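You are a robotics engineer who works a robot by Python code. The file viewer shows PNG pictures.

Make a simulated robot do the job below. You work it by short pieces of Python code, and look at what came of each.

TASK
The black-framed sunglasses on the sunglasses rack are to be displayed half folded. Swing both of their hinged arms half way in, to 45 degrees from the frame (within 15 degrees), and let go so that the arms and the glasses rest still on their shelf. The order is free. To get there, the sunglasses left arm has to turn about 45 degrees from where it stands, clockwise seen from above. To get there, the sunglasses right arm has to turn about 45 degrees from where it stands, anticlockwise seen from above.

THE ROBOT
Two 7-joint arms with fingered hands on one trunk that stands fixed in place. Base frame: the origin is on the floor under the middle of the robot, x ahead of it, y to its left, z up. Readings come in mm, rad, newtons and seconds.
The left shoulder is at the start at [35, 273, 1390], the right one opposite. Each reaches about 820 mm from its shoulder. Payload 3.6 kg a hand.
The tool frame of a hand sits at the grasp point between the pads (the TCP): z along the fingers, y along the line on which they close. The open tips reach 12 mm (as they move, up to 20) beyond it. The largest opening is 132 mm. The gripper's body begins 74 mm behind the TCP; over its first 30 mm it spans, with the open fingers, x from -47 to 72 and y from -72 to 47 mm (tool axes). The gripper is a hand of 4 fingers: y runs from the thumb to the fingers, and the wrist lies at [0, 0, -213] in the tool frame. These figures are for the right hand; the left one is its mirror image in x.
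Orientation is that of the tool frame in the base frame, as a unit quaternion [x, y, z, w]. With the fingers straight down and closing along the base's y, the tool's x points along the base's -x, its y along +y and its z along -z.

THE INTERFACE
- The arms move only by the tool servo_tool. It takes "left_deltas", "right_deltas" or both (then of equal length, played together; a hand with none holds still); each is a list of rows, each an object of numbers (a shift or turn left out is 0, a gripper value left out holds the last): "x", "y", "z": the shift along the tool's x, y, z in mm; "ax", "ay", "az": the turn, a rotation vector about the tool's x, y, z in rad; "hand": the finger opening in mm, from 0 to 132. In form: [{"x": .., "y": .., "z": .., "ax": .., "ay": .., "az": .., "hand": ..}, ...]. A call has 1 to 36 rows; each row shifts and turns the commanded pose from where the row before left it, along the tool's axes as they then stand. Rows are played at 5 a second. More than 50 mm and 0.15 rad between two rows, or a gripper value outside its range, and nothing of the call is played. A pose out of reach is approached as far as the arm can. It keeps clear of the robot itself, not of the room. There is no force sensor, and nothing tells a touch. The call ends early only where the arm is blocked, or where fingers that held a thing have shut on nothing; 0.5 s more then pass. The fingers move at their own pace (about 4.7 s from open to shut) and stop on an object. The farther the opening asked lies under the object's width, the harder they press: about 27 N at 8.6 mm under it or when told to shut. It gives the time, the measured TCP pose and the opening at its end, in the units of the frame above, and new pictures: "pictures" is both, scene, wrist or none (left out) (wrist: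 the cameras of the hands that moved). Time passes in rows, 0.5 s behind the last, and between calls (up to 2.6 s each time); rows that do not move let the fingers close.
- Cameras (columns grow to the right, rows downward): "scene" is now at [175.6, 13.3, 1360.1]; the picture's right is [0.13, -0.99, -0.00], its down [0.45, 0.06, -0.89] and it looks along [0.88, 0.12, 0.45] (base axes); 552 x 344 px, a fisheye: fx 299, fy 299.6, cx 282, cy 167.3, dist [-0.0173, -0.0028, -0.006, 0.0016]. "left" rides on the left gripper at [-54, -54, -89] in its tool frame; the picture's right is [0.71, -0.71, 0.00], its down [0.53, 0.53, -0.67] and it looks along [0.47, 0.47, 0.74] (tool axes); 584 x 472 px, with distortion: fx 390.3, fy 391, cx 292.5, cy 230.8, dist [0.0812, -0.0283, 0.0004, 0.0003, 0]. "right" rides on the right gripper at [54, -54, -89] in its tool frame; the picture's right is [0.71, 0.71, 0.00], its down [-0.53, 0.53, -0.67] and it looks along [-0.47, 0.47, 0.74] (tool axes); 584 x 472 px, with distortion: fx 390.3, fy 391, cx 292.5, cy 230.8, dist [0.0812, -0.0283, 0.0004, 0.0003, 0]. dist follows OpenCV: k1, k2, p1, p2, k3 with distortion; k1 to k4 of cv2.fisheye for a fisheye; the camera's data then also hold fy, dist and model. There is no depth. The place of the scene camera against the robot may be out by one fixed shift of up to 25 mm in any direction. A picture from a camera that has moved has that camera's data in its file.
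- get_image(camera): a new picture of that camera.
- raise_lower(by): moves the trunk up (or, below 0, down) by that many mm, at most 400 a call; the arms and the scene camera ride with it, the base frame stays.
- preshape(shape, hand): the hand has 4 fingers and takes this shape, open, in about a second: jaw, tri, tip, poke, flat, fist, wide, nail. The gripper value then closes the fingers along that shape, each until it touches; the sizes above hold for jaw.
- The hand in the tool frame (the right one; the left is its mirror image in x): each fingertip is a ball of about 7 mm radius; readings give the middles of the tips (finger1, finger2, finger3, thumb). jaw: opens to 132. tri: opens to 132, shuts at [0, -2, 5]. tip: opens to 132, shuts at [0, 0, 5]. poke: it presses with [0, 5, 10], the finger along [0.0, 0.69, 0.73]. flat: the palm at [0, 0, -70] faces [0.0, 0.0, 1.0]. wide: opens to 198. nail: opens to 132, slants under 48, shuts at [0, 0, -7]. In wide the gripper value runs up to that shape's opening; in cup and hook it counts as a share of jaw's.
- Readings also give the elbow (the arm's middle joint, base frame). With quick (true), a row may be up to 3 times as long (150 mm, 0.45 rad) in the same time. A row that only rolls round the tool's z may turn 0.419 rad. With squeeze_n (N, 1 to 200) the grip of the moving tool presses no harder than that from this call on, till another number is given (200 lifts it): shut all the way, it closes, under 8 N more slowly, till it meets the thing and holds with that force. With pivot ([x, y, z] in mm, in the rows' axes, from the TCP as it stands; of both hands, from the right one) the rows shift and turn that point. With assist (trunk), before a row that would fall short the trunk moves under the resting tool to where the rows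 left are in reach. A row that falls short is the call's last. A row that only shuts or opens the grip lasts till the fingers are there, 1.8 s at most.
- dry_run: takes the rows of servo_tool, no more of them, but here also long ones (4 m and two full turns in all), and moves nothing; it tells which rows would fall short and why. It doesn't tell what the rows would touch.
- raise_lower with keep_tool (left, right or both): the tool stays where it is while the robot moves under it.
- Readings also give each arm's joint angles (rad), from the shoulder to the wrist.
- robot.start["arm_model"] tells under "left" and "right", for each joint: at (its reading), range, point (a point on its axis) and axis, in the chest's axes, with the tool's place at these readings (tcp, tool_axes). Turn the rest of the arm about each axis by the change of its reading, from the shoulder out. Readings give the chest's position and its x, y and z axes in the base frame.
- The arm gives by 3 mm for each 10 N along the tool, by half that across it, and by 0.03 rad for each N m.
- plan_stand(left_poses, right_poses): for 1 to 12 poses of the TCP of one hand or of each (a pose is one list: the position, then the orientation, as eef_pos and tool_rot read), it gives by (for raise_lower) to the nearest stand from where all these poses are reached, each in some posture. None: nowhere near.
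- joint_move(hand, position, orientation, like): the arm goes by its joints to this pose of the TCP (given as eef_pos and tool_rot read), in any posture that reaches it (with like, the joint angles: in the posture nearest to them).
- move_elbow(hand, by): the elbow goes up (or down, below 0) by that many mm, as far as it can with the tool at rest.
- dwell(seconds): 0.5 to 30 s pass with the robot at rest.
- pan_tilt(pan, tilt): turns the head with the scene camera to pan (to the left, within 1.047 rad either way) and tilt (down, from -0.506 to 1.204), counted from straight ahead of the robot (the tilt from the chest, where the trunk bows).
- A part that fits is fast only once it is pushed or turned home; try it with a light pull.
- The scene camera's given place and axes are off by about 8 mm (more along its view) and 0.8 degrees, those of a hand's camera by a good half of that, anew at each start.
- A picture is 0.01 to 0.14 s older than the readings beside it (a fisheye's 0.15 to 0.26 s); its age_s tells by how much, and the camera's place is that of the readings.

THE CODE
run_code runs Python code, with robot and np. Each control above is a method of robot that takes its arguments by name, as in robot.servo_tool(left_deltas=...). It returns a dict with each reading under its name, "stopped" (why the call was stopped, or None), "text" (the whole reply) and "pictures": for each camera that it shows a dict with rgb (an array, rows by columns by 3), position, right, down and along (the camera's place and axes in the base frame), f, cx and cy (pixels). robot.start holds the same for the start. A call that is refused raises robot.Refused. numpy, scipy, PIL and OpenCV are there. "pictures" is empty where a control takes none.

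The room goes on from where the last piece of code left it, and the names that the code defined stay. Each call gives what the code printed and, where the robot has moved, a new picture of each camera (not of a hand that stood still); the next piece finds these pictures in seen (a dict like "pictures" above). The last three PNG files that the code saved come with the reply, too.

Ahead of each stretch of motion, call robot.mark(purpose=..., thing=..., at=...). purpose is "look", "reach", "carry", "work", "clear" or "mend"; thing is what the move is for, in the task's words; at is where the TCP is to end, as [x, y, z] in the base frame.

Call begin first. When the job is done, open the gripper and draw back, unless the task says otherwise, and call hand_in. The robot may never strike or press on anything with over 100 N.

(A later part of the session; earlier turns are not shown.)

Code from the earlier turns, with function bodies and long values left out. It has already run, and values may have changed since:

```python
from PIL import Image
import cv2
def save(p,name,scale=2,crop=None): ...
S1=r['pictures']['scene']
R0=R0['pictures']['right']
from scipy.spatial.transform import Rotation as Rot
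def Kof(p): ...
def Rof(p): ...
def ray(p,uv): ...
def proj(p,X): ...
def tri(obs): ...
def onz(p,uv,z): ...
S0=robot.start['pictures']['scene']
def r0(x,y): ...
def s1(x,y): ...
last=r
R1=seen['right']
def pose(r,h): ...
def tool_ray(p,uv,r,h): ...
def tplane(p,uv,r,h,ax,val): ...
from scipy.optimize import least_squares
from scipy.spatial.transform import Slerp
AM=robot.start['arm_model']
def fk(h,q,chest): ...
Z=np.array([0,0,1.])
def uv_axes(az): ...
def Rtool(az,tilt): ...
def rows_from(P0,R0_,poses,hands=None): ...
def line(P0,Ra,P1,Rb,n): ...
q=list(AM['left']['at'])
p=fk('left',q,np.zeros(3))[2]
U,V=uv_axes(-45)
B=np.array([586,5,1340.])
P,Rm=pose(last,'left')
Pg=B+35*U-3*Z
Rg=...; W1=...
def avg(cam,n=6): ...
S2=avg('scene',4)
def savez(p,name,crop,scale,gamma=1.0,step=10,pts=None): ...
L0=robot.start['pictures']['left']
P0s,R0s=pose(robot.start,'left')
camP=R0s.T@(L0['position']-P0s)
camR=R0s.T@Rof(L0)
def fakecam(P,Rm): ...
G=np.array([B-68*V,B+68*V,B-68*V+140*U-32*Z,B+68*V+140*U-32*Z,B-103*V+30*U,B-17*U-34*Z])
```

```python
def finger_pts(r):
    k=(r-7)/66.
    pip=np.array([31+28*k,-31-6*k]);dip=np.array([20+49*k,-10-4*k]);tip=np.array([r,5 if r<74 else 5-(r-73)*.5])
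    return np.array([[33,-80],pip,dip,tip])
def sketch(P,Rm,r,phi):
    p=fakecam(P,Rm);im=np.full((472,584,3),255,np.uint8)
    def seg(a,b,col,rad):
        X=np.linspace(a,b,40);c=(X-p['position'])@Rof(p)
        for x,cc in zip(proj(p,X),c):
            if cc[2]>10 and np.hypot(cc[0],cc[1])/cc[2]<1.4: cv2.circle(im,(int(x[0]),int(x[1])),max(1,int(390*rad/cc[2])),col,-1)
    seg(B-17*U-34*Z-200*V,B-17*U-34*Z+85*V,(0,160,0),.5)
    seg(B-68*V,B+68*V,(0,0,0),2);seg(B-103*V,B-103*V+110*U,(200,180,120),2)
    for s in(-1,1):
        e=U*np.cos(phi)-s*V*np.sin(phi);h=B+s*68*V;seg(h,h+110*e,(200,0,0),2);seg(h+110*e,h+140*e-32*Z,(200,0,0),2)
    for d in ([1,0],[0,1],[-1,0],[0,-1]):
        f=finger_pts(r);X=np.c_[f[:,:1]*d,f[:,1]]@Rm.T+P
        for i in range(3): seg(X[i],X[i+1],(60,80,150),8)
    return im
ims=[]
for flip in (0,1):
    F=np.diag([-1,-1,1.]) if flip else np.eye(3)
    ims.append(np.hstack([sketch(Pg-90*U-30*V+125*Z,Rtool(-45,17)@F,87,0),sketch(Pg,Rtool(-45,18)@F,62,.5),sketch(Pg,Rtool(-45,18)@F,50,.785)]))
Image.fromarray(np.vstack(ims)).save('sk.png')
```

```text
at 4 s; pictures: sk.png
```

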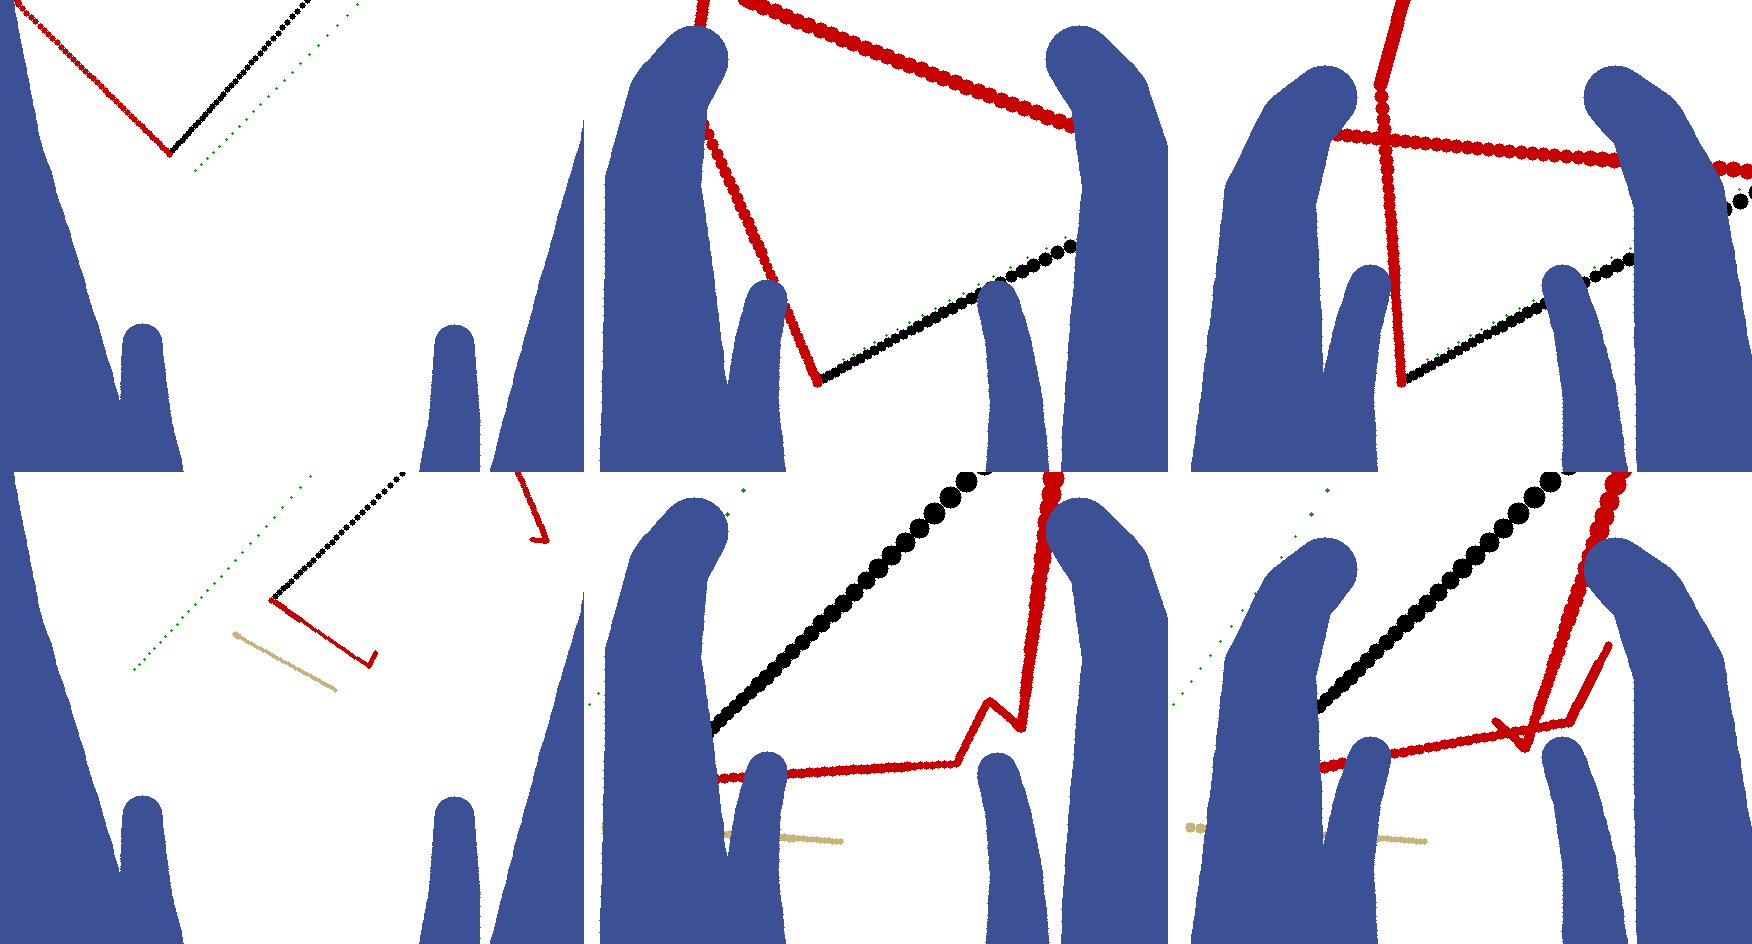

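```python
F=np.diag([-1,-1,1.])
robot.mark(purpose="reach",thing="black-framed sunglasses arms",at=[float(x) for x in Pg.round()])
r=robot.raise_lower(by=40);print(r['stopped'],r['chest position'],r['trunk travel left (down, up)'])
r=robot.preshape(shape='wide',hand='left');print(r['left_fingertips'],r['left_width'])
r=robot.pan_tilt(pan=0.0,tilt=-0.3);last=r;S3=r['pictures']['scene']
P,Rm=pose(last,'left');print(P,last['left_joint angles'])
for du,dv,dz,t in [(-95,15,150,14),(-80,15,140,14),(-70,20,135,15)]:
    W1=Pg+du*U+dv*V+dz*Z;Rw=Rtool(-45,t)@F
    print((du,dv,dz,t),proj(fakecam(W1,Rw),G).round().tolist())
    for t2 in (15,17):
        print(t2,robot.dry_run(left_deltas=rows_from(P,Rm,line(P,Rm,W1,Rw,24)+line(W1,Rw,Pg+30*Z-8*U,Rtool(-45,t2)@F,8)+[(Pg,Rtool(-45,t2)@F)]))['text'])
```

```text
None [1.2, -0.8, 1396.4] [-673.0, 2.0]
[[-103.7, 0.2, -17.6], [0.6, 103.7, -16.9], [104.0, -0.2, -17.5], [0.3, -103.4, -18.4]] 195.1
[ 276.3   91.6 1554.8] [2.15, 0.796, -0.942, 1.632, -0.805, 2.009, 0.049]
(-95, 15, 150, 14) [[236.0, 158.0], [394.0, 4.0], [342.0, 202.0], [470.0, 109.0], [238.0, 201.0], [278.0, 47.0]]
15 every row is in reach
left fingertips at the last pose, as now bent (base frame): [[535.0, 55.0, 1330.0], [533.0, -89.0, 1357.0], [677.0, -86.0, 1384.0], [680.0, 58.0, 1357.0]]
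17 every row is in reach
left fingertips at the last pose, as now bent (base frame): [[535.0, 55.0, 1326.0], [532.0, -89.0, 1356.0], [676.0, -85.0, 1387.0], [679.0, 58.0, 1357.0]]
(-80, 15, 140, 14) [[221.0, 157.0], [386.0, -9.0], [335.0, 204.0], [468.0, 106.0], [224.0, 203.0], [263.0, 39.0]]
15 every row is in reach
left fingertips at the last pose, as now bent (base frame): [[535.0, 55.0, 1330.0], [533.0, -89.0, 1357.0], [677.0, -87.0, 1384.0], [680.0, 58.0, 1357.0]]
17 every row is in reach
left fingertips at the last pose, as now bent (base frame): [[535.0, 55.0, 1326.0], [532.0, -89.0, 1357.0], [676.0, -86.0, 1387.0], [679.0, 58.0, 1357.0]]
(-70, 20, 135, 15) [[201.0, 157.0], [366.0, -15.0], [323.0, 203.0], [456.0, 103.0], [207.0, 204.0], [242.0, 35.0]]
15 every row is in reach
left fingertips at the last pose, as now bent (base frame): [[535.0, 55.0, 1330.0], [532.0, -89.0, 1357.0], [677.0, -87.0, 1384.0], [679.0, 58.0, 1357.0]]
17 every row is in reach
left fingertips at the last pose, as now bent (base frame): [[535.0, 55.0, 1326.0], [532.0, -89.0, 1357.0], [676.0, -85.0, 1387.0], [679.0, 58.0, 1357.0]]
at 8 s; pictures: scene, right, left
```

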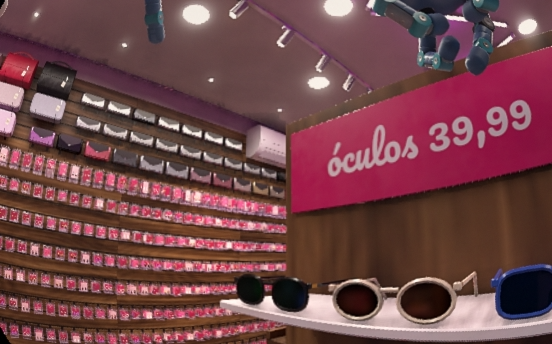

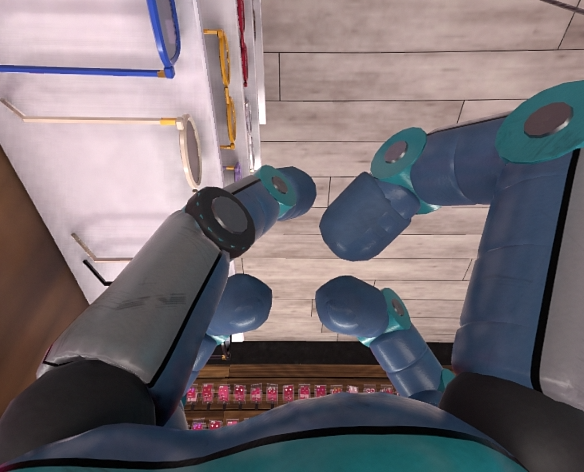

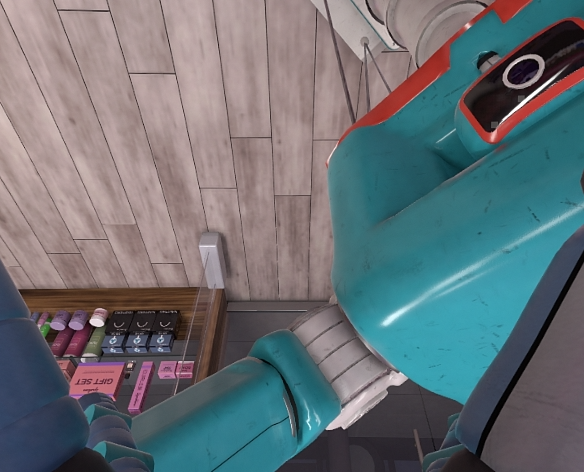

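```python
R2=seen['right'];R2r=last
W1=Pg-110*U+20*V+150*Z;Rw=Rtool(-45,13)@F
rows=rows_from(P,Rm,line(P,Rm,W1,Rw,24),[None]*8+[160]*16)
print(max(np.linalg.norm([x['ax'],x['ay'],x['az']]) for x in rows))
robot.mark(purpose="reach",thing="black-framed sunglasses arms",at=[float(x) for x in Pg.round()])
r=robot.servo_tool(left_deltas=rows);last=r;cmd=(W1,Rw)
def rep(r):
    P,Rm=pose(r,'left')
    print('stopped',r['stopped'],'pos',P,'err',(P-cmd[0]).round(1),np.degrees(Rot.from_matrix(Rm@cmd[1].T).as_rotvec()).round(2),'w',r['left_width'],r['left_fingertips'],r['left_joint angles'],r['chest position'])
rep(r)
L1=avg('left',4);L1r=r;S4=avg('scene',3)
print(L1['position'],fakecam(*pose(r,'left'))['position'])
savez(L1,'l1.png',(120,0,520,260),4,0.8,20,proj(L1,G))
```

```text
0.14737110605921544
stopped None pos [ 545.3   72.2 1489.6] err [-1.8  0.   2.6] [0.16 0.02 0.19] w 160.5 [[-85.9, 0.0, -2.7], [-0.3, 86.1, -3.1], [85.7, 0.4, -3.4], [-0.3, -86.8, -4.2]] [2.204, 0.564, -1.714, 0.852, -0.853, 1.573, 1.51] [1.0, 1.1, 1396.0]
[ 531.9  162.2 1564.9] [ 529.50386888  161.1470426  1563.88556963]
at 13 s; pictures: scene, left, l1.png
```

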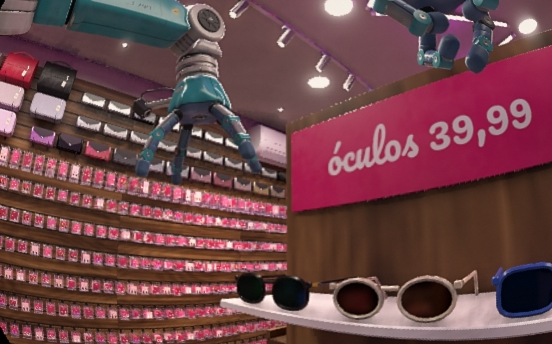

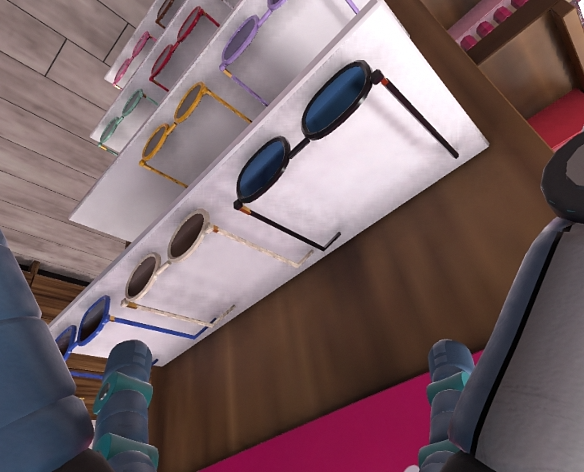

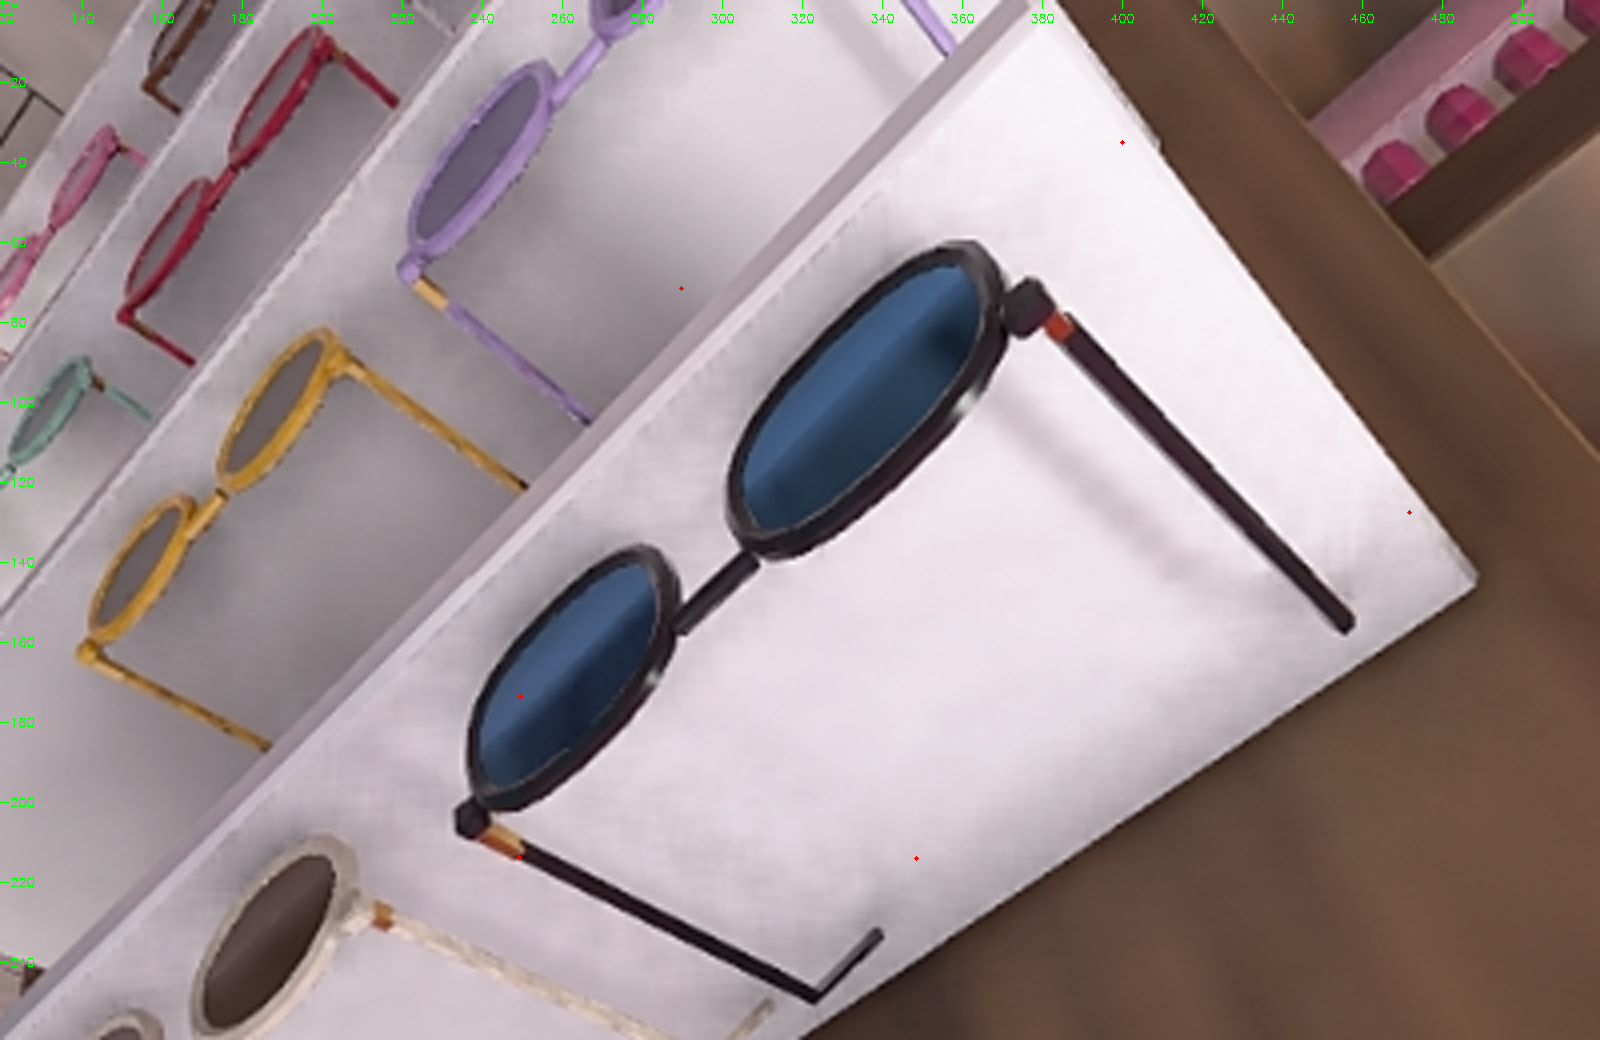

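```python
nomL=np.array([-54,-54,-89.]);nomR=np.array([54,-54,-89.])
for p,r,h,n in [(L0,robot.start,'left',nomL),(L1,L1r,'left',nomL),(robot.start['pictures']['right'],robot.start,'right',nomR),(R2,R2r,'right',nomR)]:
    P,Rm=pose(r,h);print(h,(p['position']-P-Rm@n).round(1))
R2=avg('right',4)
savez(L1,'a.png',(60,200,340,420),5,0.8,20)
savez(R2,'b.png',(0,10,280,310),5,0.8,20)
savez(S4,'c.png',(125,130,345,330),7,0.7,10)
```

```text
left [ 1.5  1.9 -0.2]
left [0.  0.7 0.5]
right [ 1.7  0.2 -0.7]
right [ 0.1  0.7 -0.1]
at 13 s; pictures: a.png, b.png, c.png
```

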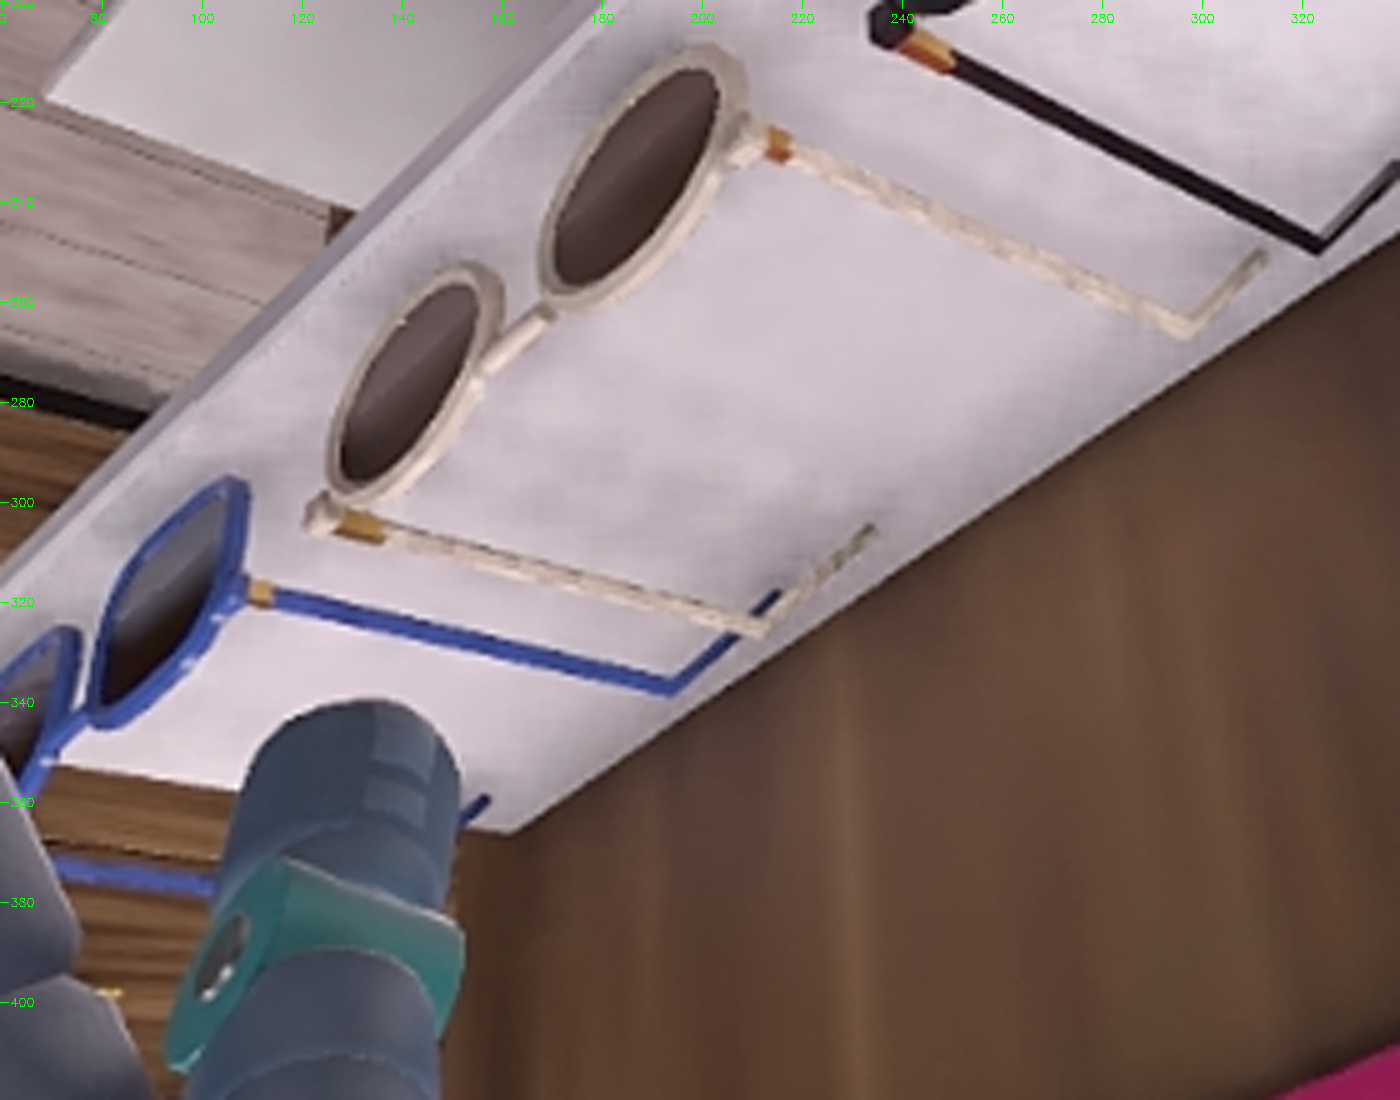

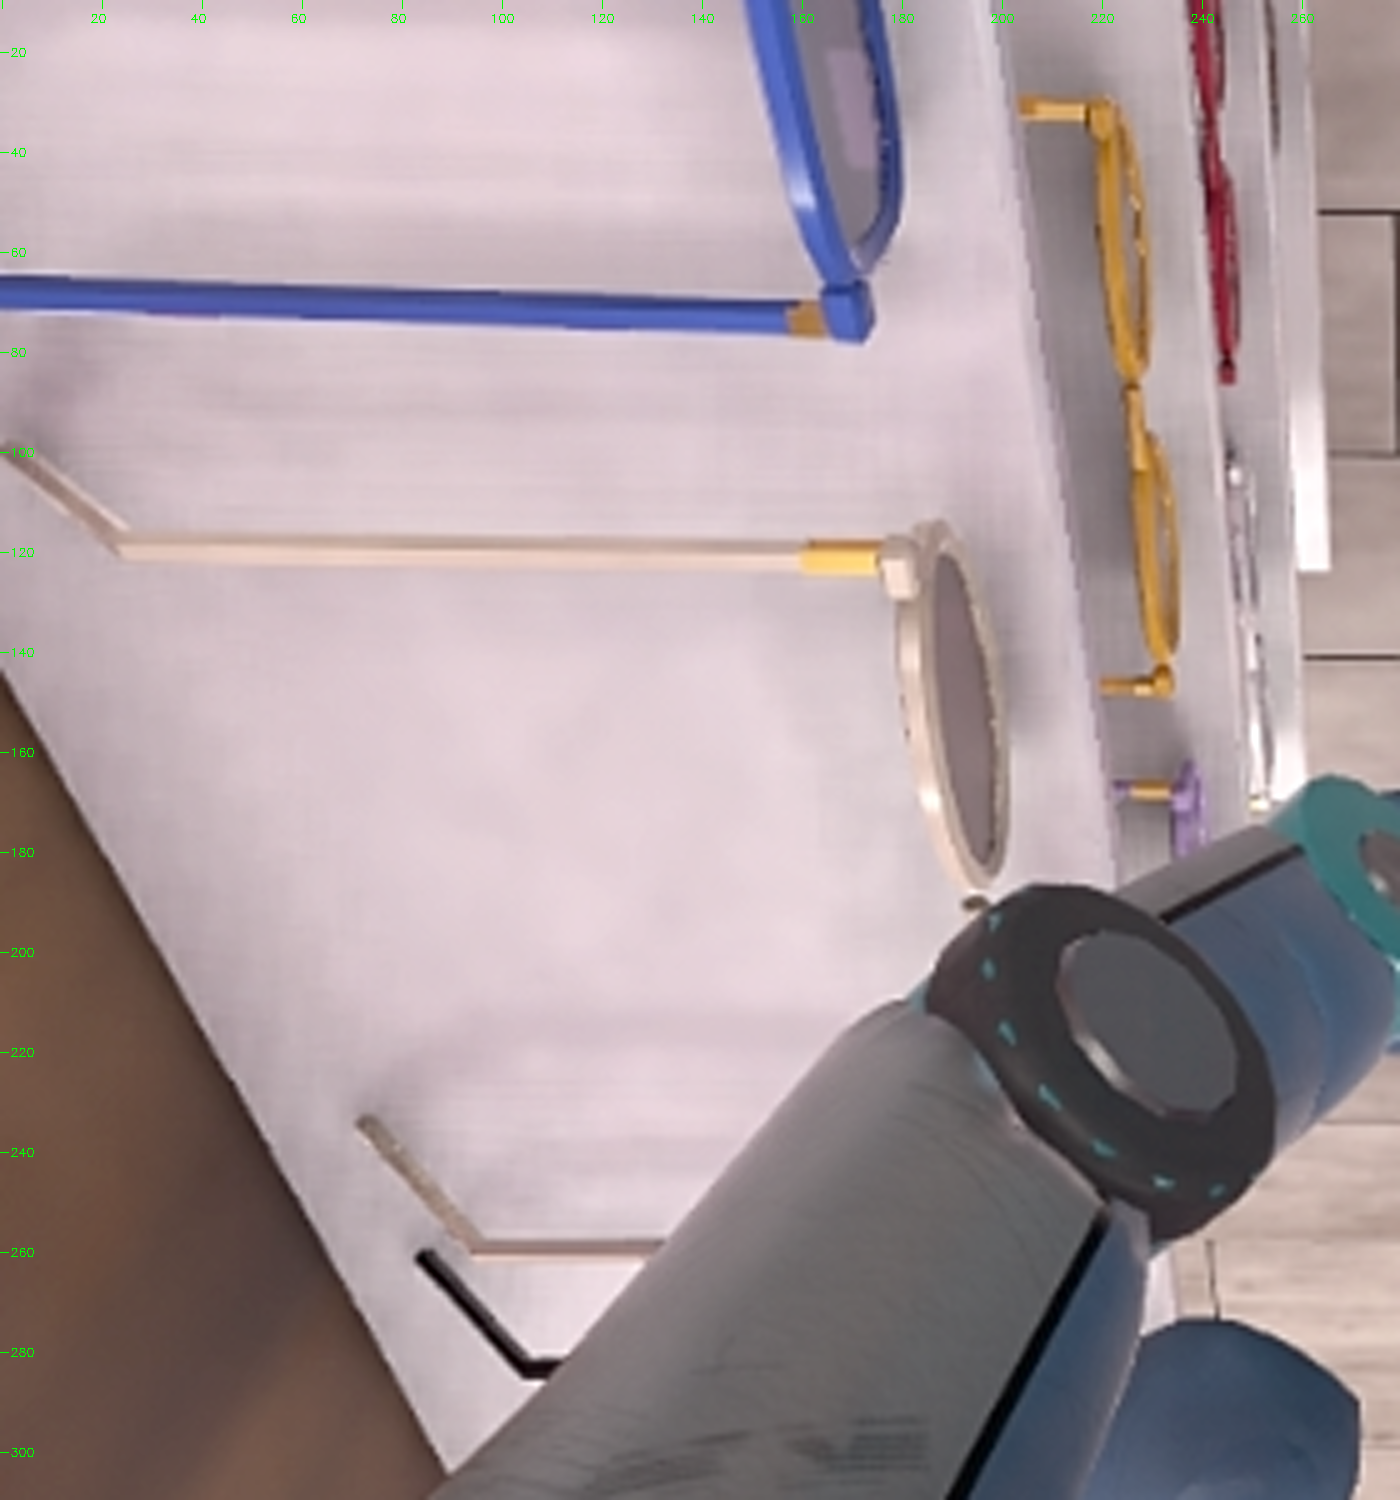

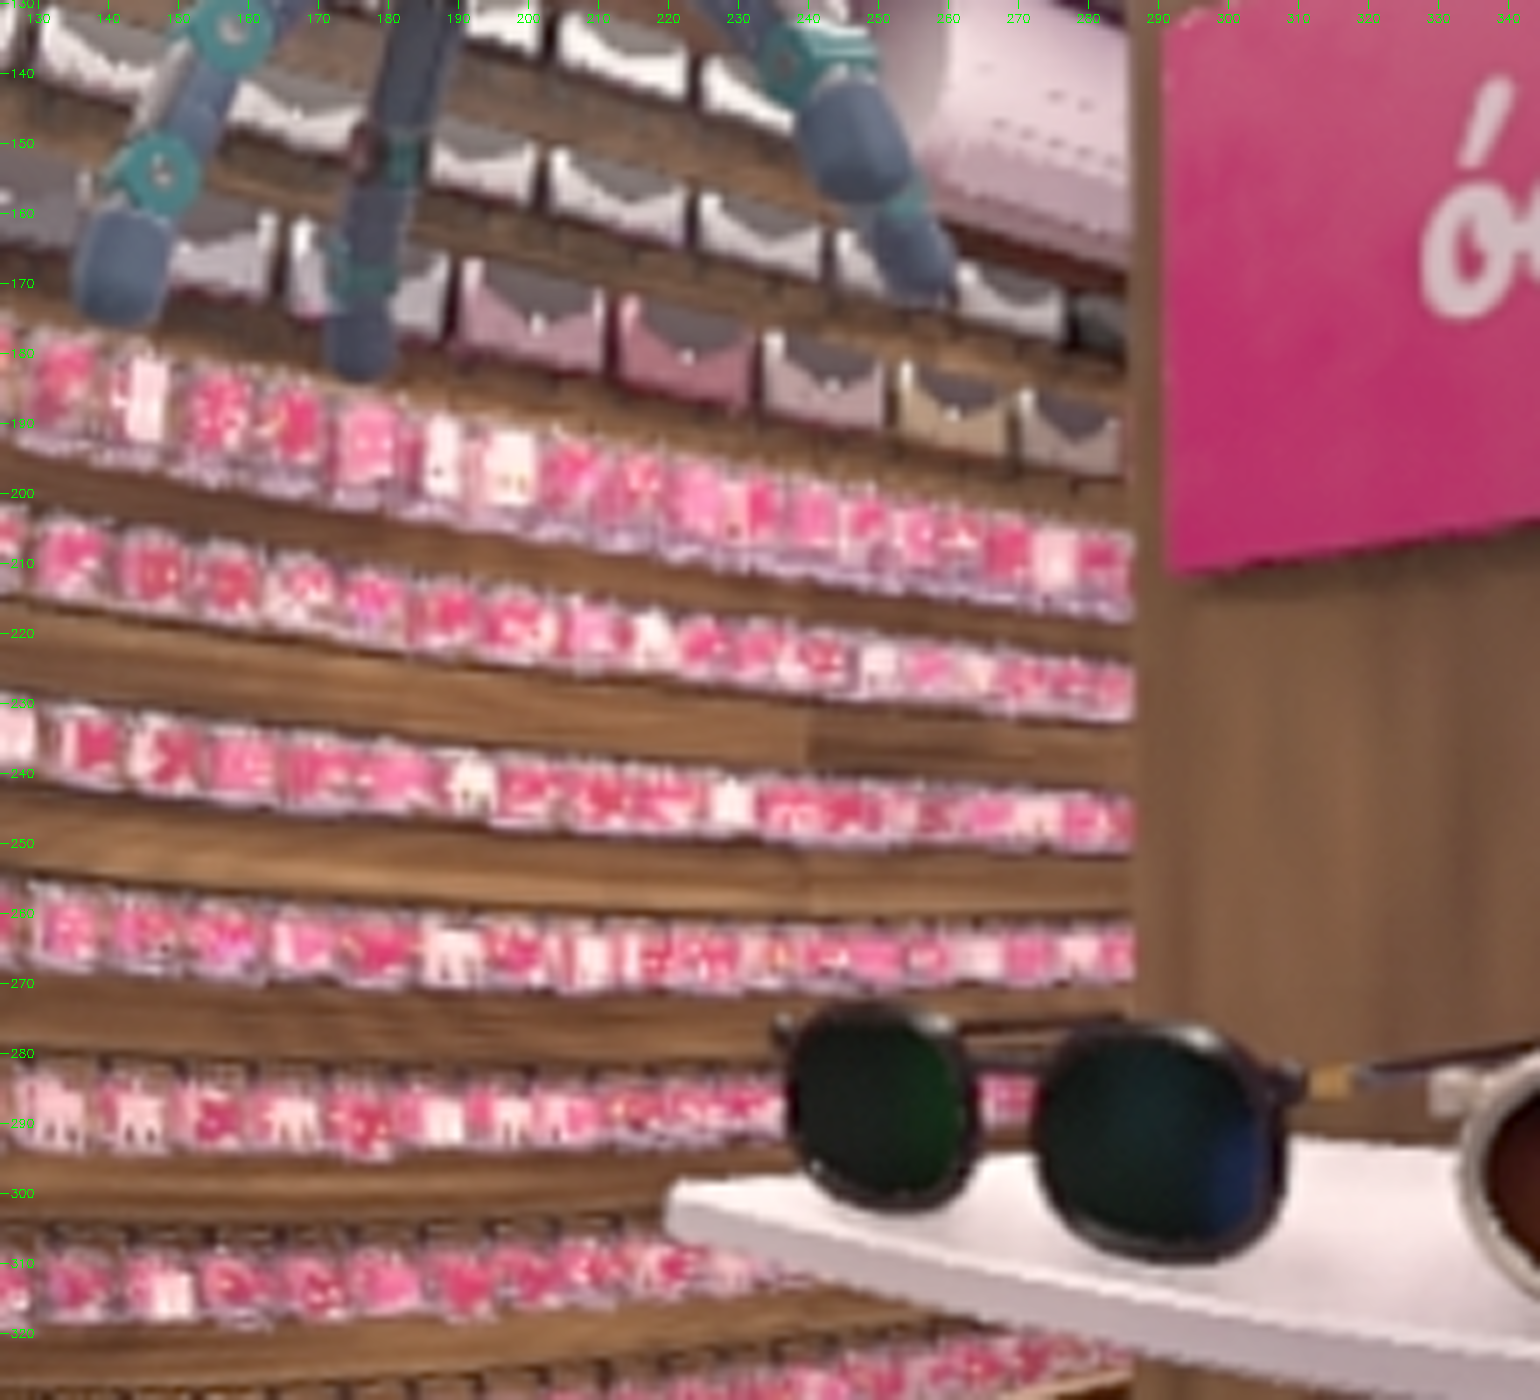

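```python
nomRot={'left':np.array([[.7071,-.7071,0],[.5255,.5255,-.6691],[.4731,.4731,.7431]]).T,'right':np.array([[.7071,.7071,0],[-.5255,.5255,-.6691],[-.4731,.4731,.7431]]).T}
def toolpose(p,h='left'):
    Rm=Rof(p)@nomRot[h].T;return p['position']-Rm@(nomL if h=='left' else nomR),Rm
def tipsW(p,r,h='left'):
    P,Rm=toolpose(p,h);return np.array(r[h+'_fingertips'])@Rm.T+P
print(toolpose(L1)[0],W1)
pk={'right_fingertips':[[17.0,0.3,-23.3],[0.9,19.4,-23.7],[-16.1,0.2,-23.8],[0.1,1.7,3.6]]}
views={'L0':(L0,'l'),'L1':(L1,'l'),'R0':(R0,'r'),'R1':(R1,'r'),'R2':(R2,'r'),'S0':(S0,'s'),'S1':(S1,'s'),'S2':(S2,'s'),'S4':(S4,'s')}
tl0=tipsW(L0,robot.start);tl1=tipsW(L1,L1r);tr0=tipsW(R0,robot.start,'right');tr1=tipsW(R1,pk,'right')
known=[('L0',tl0[1],(155,327),3),('L0',tl0[2],(425,327),3),('L1',tl1[1],(131,359),3),('L1',tl1[2],(450,358.5),3),
('R0',tr0[2],(160,302),3),('R0',tr0[1],(423,303),3),('R1',tr1[3],(291,192),4),('R1',tr1[1],(343,303),4),('R1',tr1[2],(245,301),4),
('S4',tl1[0],(141.5,169.5),1),('S4',tl1[3],(176,179),1),('S4',tl1[1],(248,152),1),('S4',tl1[2],(256,168),1),
('S2',tr1[3],(400,125),2),('S0',tr0[1],(427,119),2),('S0',tr0[2],(475,165),2),('S0',tl0[1],(70,66),2),('S0',tl0[0],(185,110),2)]
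def s0(x,y): return (250+(x+.5)/5-.5,260+(y+.5)/5-.5)
feat={'BHn':{'L1':(237.3,204.3),'R0':r0(578,793),'S1':(227.8,68.2),'S2':(229.5,293.7),'S4':(307.5,284.3),'S0':s0(545,262)},
'BHf':{'L1':(376.5,76),'R0':r0(652,1085),'S1':(160.3,82),'S2':(163.5,287.5),'S4':(236.8,277)},
'Bbn':{'L1':(323,248),'R2':(105.5,283)},'Btn':{'L1':(339,232.8),'R2':(84.5,260.5),'R1':(68,293)},
'Bbf':{'L1':(456,156),'S4':(284.5,275.3)},
'WHf':{'L1':(208.5,227),'R0':r0(563,697),'S1':(250.5,63.8),'S2':(250.5,294.7),'S4':(331.8,285.5),'S0':s0(670,252)},
'WHn':{'L1':(124,302),'R0':r0(425,143),'R2':(179.5,123),'S1':s1(1136,155),'S0':s0(1275,152)},
'Wbf':{'L1':(296.5,265),'R2':(94.5,259.3),'R1':(76.5,295.5)},'Wtf':{'L1':(311.7,250.5),'R2':(72.7,234),'R1':(54,266)},
'Wbn':{'L1':(211.5,325),'R2':(24,118.5),'S0':s0(1352,120)},'Wtn':{'L1':(233.7,305),'R2':(1,99)},
'UHf':{'L1':(106.5,317.5),'R2':(169,71.7),'R1':(153,100.5)},
'YHn':{'L1':(141.3,162.7),'R2':(219.7,32.7),'S1':s1(1100,846)},'YHf':{'L1':(203.5,88.5),'R2':(232,145.7),'R0':r0(676,176),'S1':s1(762,750)},
'PHn':{'L1':(221.5,66.5),'R2':(235.5,168),'R0':r0(692,266),'S1':s1(692,732)},
'SC':{'R0':r0(722,1003),'S1':(144.3,108),'S2':(147,308),'S4':(220,298.7),'S0':s0(103,376)}}
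def corr(p,c,x):
    i={'l':0,'r':6,'s':12}[c];C=Rof(p);q=dict(p)
    q['position']=p['position']+C@x[i:i+3]+(x[18:21] if c=='s' else 0)
    C=C@Rot.from_rotvec(x[i+3:i+6]/1000).as_matrix();q.update(right=C[:,0],down=C[:,1],along=C[:,2]);return q
def bundle(verbose=True):
    names=list(feat)
    x0=np.r_[np.zeros(21),np.concatenate([tri([(views[v][0],uv) for v,uv in feat[n].items()])[0] for n in names])]
    sig=np.r_[[3,3,4,6,6,6]*2,5,5,8,10,10,10,14,14,14]
    def res(x,lab=None):
        cv={v:corr(p,c,x) for v,(p,c) in views.items()};o=[x[:21]/sig]
        for v,X,uv,s in known:
            o.append((proj(cv[v],X)[0]-uv)/s)
            if lab is not None: lab.append((v,'tip',(o[-1]*s).round(1).tolist()))
        for k,n in enumerate(names):
            for v,uv in feat[n].items():
                o.append((proj(cv[v],x[21+3*k:24+3*k])[0]-uv)/.8)
                if lab is not None and np.abs(o[-1]).max()>1.5: lab.append((v,n,(o[-1]*.8).round(1).tolist()))
        return np.concatenate(o)
    s=least_squares(res,x0,loss='soft_l1');lab=[];res(s.x,lab)
    if verbose: print(s.x[:21].round(1));print(lab)
    return s.x[:21],{n:s.x[21+3*k:24+3*k] for k,n in enumerate(names)}
cal,PT=bundle()
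for n in PT: print(n,PT[n].round(1))
```

```text
[ 545.29401894   73.01877927 1489.94558582] [ 547.10912703   72.17514421 1487.        ]
[  1.8  -4.3   2.9   3.   -4.8   5.6   0.8   3.   -1.   -2.4   1.7  -6.6
   6.4   1.   -8.5  -2.7  -1.6  -2.4   6.7 -18.3   7. ]
[('L0', 'tip', [3.9, -1.4]), ('L0', 'tip', [0.4, 0.5]), ('L1', 'tip', [0.2, 1.1]), ('L1', 'tip', [-1.9, 1.3]), ('R0', 'tip', [0.7, -2.1]), ('R0', 'tip', [-5.2, 0.3]), ('R1', 'tip', [2.4, 14.3]), ('R1', 'tip', [-3.3, -1.7]), ('R1', 'tip', [2.7, -3.6]), ('S4', 'tip', [1.3, 0.1]), ('S4', 'tip', [0.4, 0.1]), ('S4', 'tip', [-1.0, 0.2]), ('S4', 'tip', [-0.4, -0.5]), ('S2', 'tip', [-4.3, -5.0]), ('S0', 'tip', [0.2, -1.0]), ('S0', 'tip', [2.4, 0.4]), ('S0', 'tip', [-0.4, 1.3]), ('S0', 'tip', [-1.2, -1.3])]
BHn [ 527.4  -53.9 1352.8]
BHf [ 619.2   40.4 1353.2]
Bbn [ 598.5 -124.  1353. ]
Btn [ 623.3 -145.3 1321.2]
Bbf [ 692.7  -29.2 1353.1]
WHf [ 502.3  -76.6 1352.9]
WHn [ 409.7 -170.2 1352.7]
Wbf [ 574.6 -146.8 1352.8]
Wtf [ 596.2 -170.  1321.1]
Wbn [ 480.2 -242.1 1352.8]
Wtn [ 504.5 -263.7 1320.2]
UHf [ 385.9 -193.7 1352. ]
YHn [ 409.9 -169.6 1152.9]
YHf [ 503.3  -77.3 1153. ]
PHn [ 526.1  -52.7 1152.7]
SC [ 625.4   65.6 1318.2]
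at 13 s; pictures: none, as the robot has not moved
```

```python
known=[k for k in known if not (k[1] is tr1[3] or np.allclose(k[1],tr1[3]))]
cal,PT=bundle()
AZ=-44.4;U,V=uv_axes(AZ);B=(PT['BHn']+PT['BHf'])/2;print(B)
def loc(X): return ((np.array(X)-B)@np.array([U,V,Z]).T).round(1)
for n in ('BHn','BHf','Bbn','Bbf','Btn','WHf','Wbf','SC'): print(n,loc(PT[n]))
P,Rm=toolpose(L1)
def goal(t,uc=34,d=4):
    Rg=Rtool(AZ,t)@F;return B+uc*U-d*Z-5*Rg[:,2],Rg
for t in (10,12,13,14,15):
    Pg,Rg=goal(t);W2=Pg-38*Rg[:,2]
    print(t,np.linalg.norm(Pg-213*Rg[:,2]-[35,273,1430]).round(),robot.dry_run(left_deltas=rows_from(P,Rm,line(P,Rm,W2,Rg,9)+line(W2,Rg,Pg,Rg,4)))['text'][:150])
```

```text
[  1.8  -4.3   3.    3.   -4.2   5.6   0.6   2.4  -1.6  -2.6   1.8  -7.1
   5.5   1.7  -8.4  -1.2  -2.7  -2.1   6.2 -19.9   6.8]
[('L0', 'tip', [3.8, -1.4]), ('L0', 'tip', [0.4, 0.4]), ('L1', 'tip', [-0.0, 1.1]), ('L1', 'tip', [-1.9, 1.2]), ('R0', 'tip', [1.8, -1.2]), ('R0', 'tip', [-5.1, 1.3]), ('R1', 'tip', [-2.6, -0.3]), ('R1', 'tip', [3.8, -2.1]), ('S4', 'tip', [1.3, -0.1]), ('S4', 'tip', [0.4, 0.1]), ('S4', 'tip', [-1.3, 0.1]), ('S4', 'tip', [-0.6, -0.5]), ('S0', 'tip', [-1.0, -1.3]), ('S0', 'tip', [1.7, 0.2]), ('S0', 'tip', [-0.1, 1.5]), ('S0', 'tip', [-1.3, -1.2])]
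[ 573.44620475   -7.02959455 1352.79636807]
BHn [  0.3 -65.9  -0.3]
BHf [-0.3 65.9  0.3]
Bbn [100.3 -66.2  -0. ]
Bbf [101.   67.6   0.3]
Btn [132.9 -64.1 -31.8]
WHf [ -1.7 -99.7  -0.1]
Wbf [ 99.1 -99.3  -0.2]
SC [-13.5  88.2 -34.8]
10 618.0 left hand would fall short: row 6, 7, 8, 9 (row 6: the arm would meet the robot's body; short by 4.0 mm and 0.0 rad; no clear posture reaches the last
12 611.0 left hand would fall short: row 7, 8, 9 (row 7: the arm would meet the robot's body; short by 7.0 mm and 0.0 rad; no clear posture reaches the last po
13 607.0 left hand would fall short: row 8 (row 8: the arm would meet the robot's body; short by 10.0 mm and 0.0 rad; no clear posture reaches the last pose fr
14 603.0 left hand would fall short: row 9 (row 9: the arm would meet the robot's body; short by 5.0 mm and 0.0 rad; another posture of the arm reaches the las
15 600.0 every row is in reach
left fingertips at the last pose, as now bent (base frame): [[537.0, 28.0, 1334.0], [536.0, -92.0, 1357.0], [656.0, -88.0, 1379.
at 13 s; pictures: scene
```

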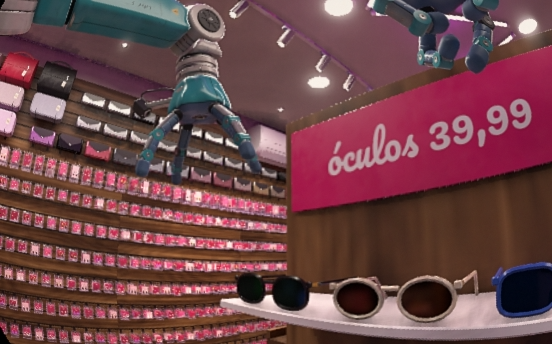

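```python
Pg,Rg=goal(18,34,5);W2=Pg-36*Rg[:,2]
rows=rows_from(P,Rm,line(P,Rm,W2,Rg,10),[153]*10)
t=robot.dry_run(left_deltas=rows)['text'];print(t)
assert t.startswith('every')
robot.mark(purpose="reach",thing="black-framed sunglasses arms",at=[float(x) for x in Pg.round()])
r=robot.servo_tool(left_deltas=rows);last=r;cmd=(W2,Rg);rep(r)
L2=avg('left',4);L2r=r;S5=avg('scene',3)
print(toolpose(L2)[0]-W2,loc(tipsW(L2,r)))
X=np.vstack([list(PT.values()),tipsW(L2,r)])
savez(L2,'a.png',(0,0,584,472),3,0.8,20,proj(corr(L2,'l',cal),X))
savez(S5,'c.png',(200,210,400,330),7,0.7,10,proj(corr(S5,'s',cal),X))
```

```text
every row is in reach
left fingertips at the last pose, as now bent (base frame): [[530.0, 35.0, 1363.0], [528.0, -83.0, 1390.0], [646.0, -79.0, 1416.0], [649.0, 41.0, 1390.0]]
stopped None pos [ 591.   -22.4 1386.7] err [ 2.3 -0.4 -0.1] [ 0.   -0.01  0.05] w 151.7 [[-83.1, 0.3, -0.9], [0.3, 82.9, -1.1], [83.2, -0.2, -0.7], [-0.8, -84.0, -1.1]] [2.053, 0.29, -1.719, 0.672, -0.911, 1.337, 1.543] [1.4, 1.0, 1396.0]
[1.75579017 0.04772684 0.53171109] [[-56.8   0.9   9.7]
 [ 22.6 -81.6  35.8]
 [101.5   1.6  60.9]
 [ 21.4  85.3  35.2]]
at 16 s; pictures: scene, left, a.png, c.png
```

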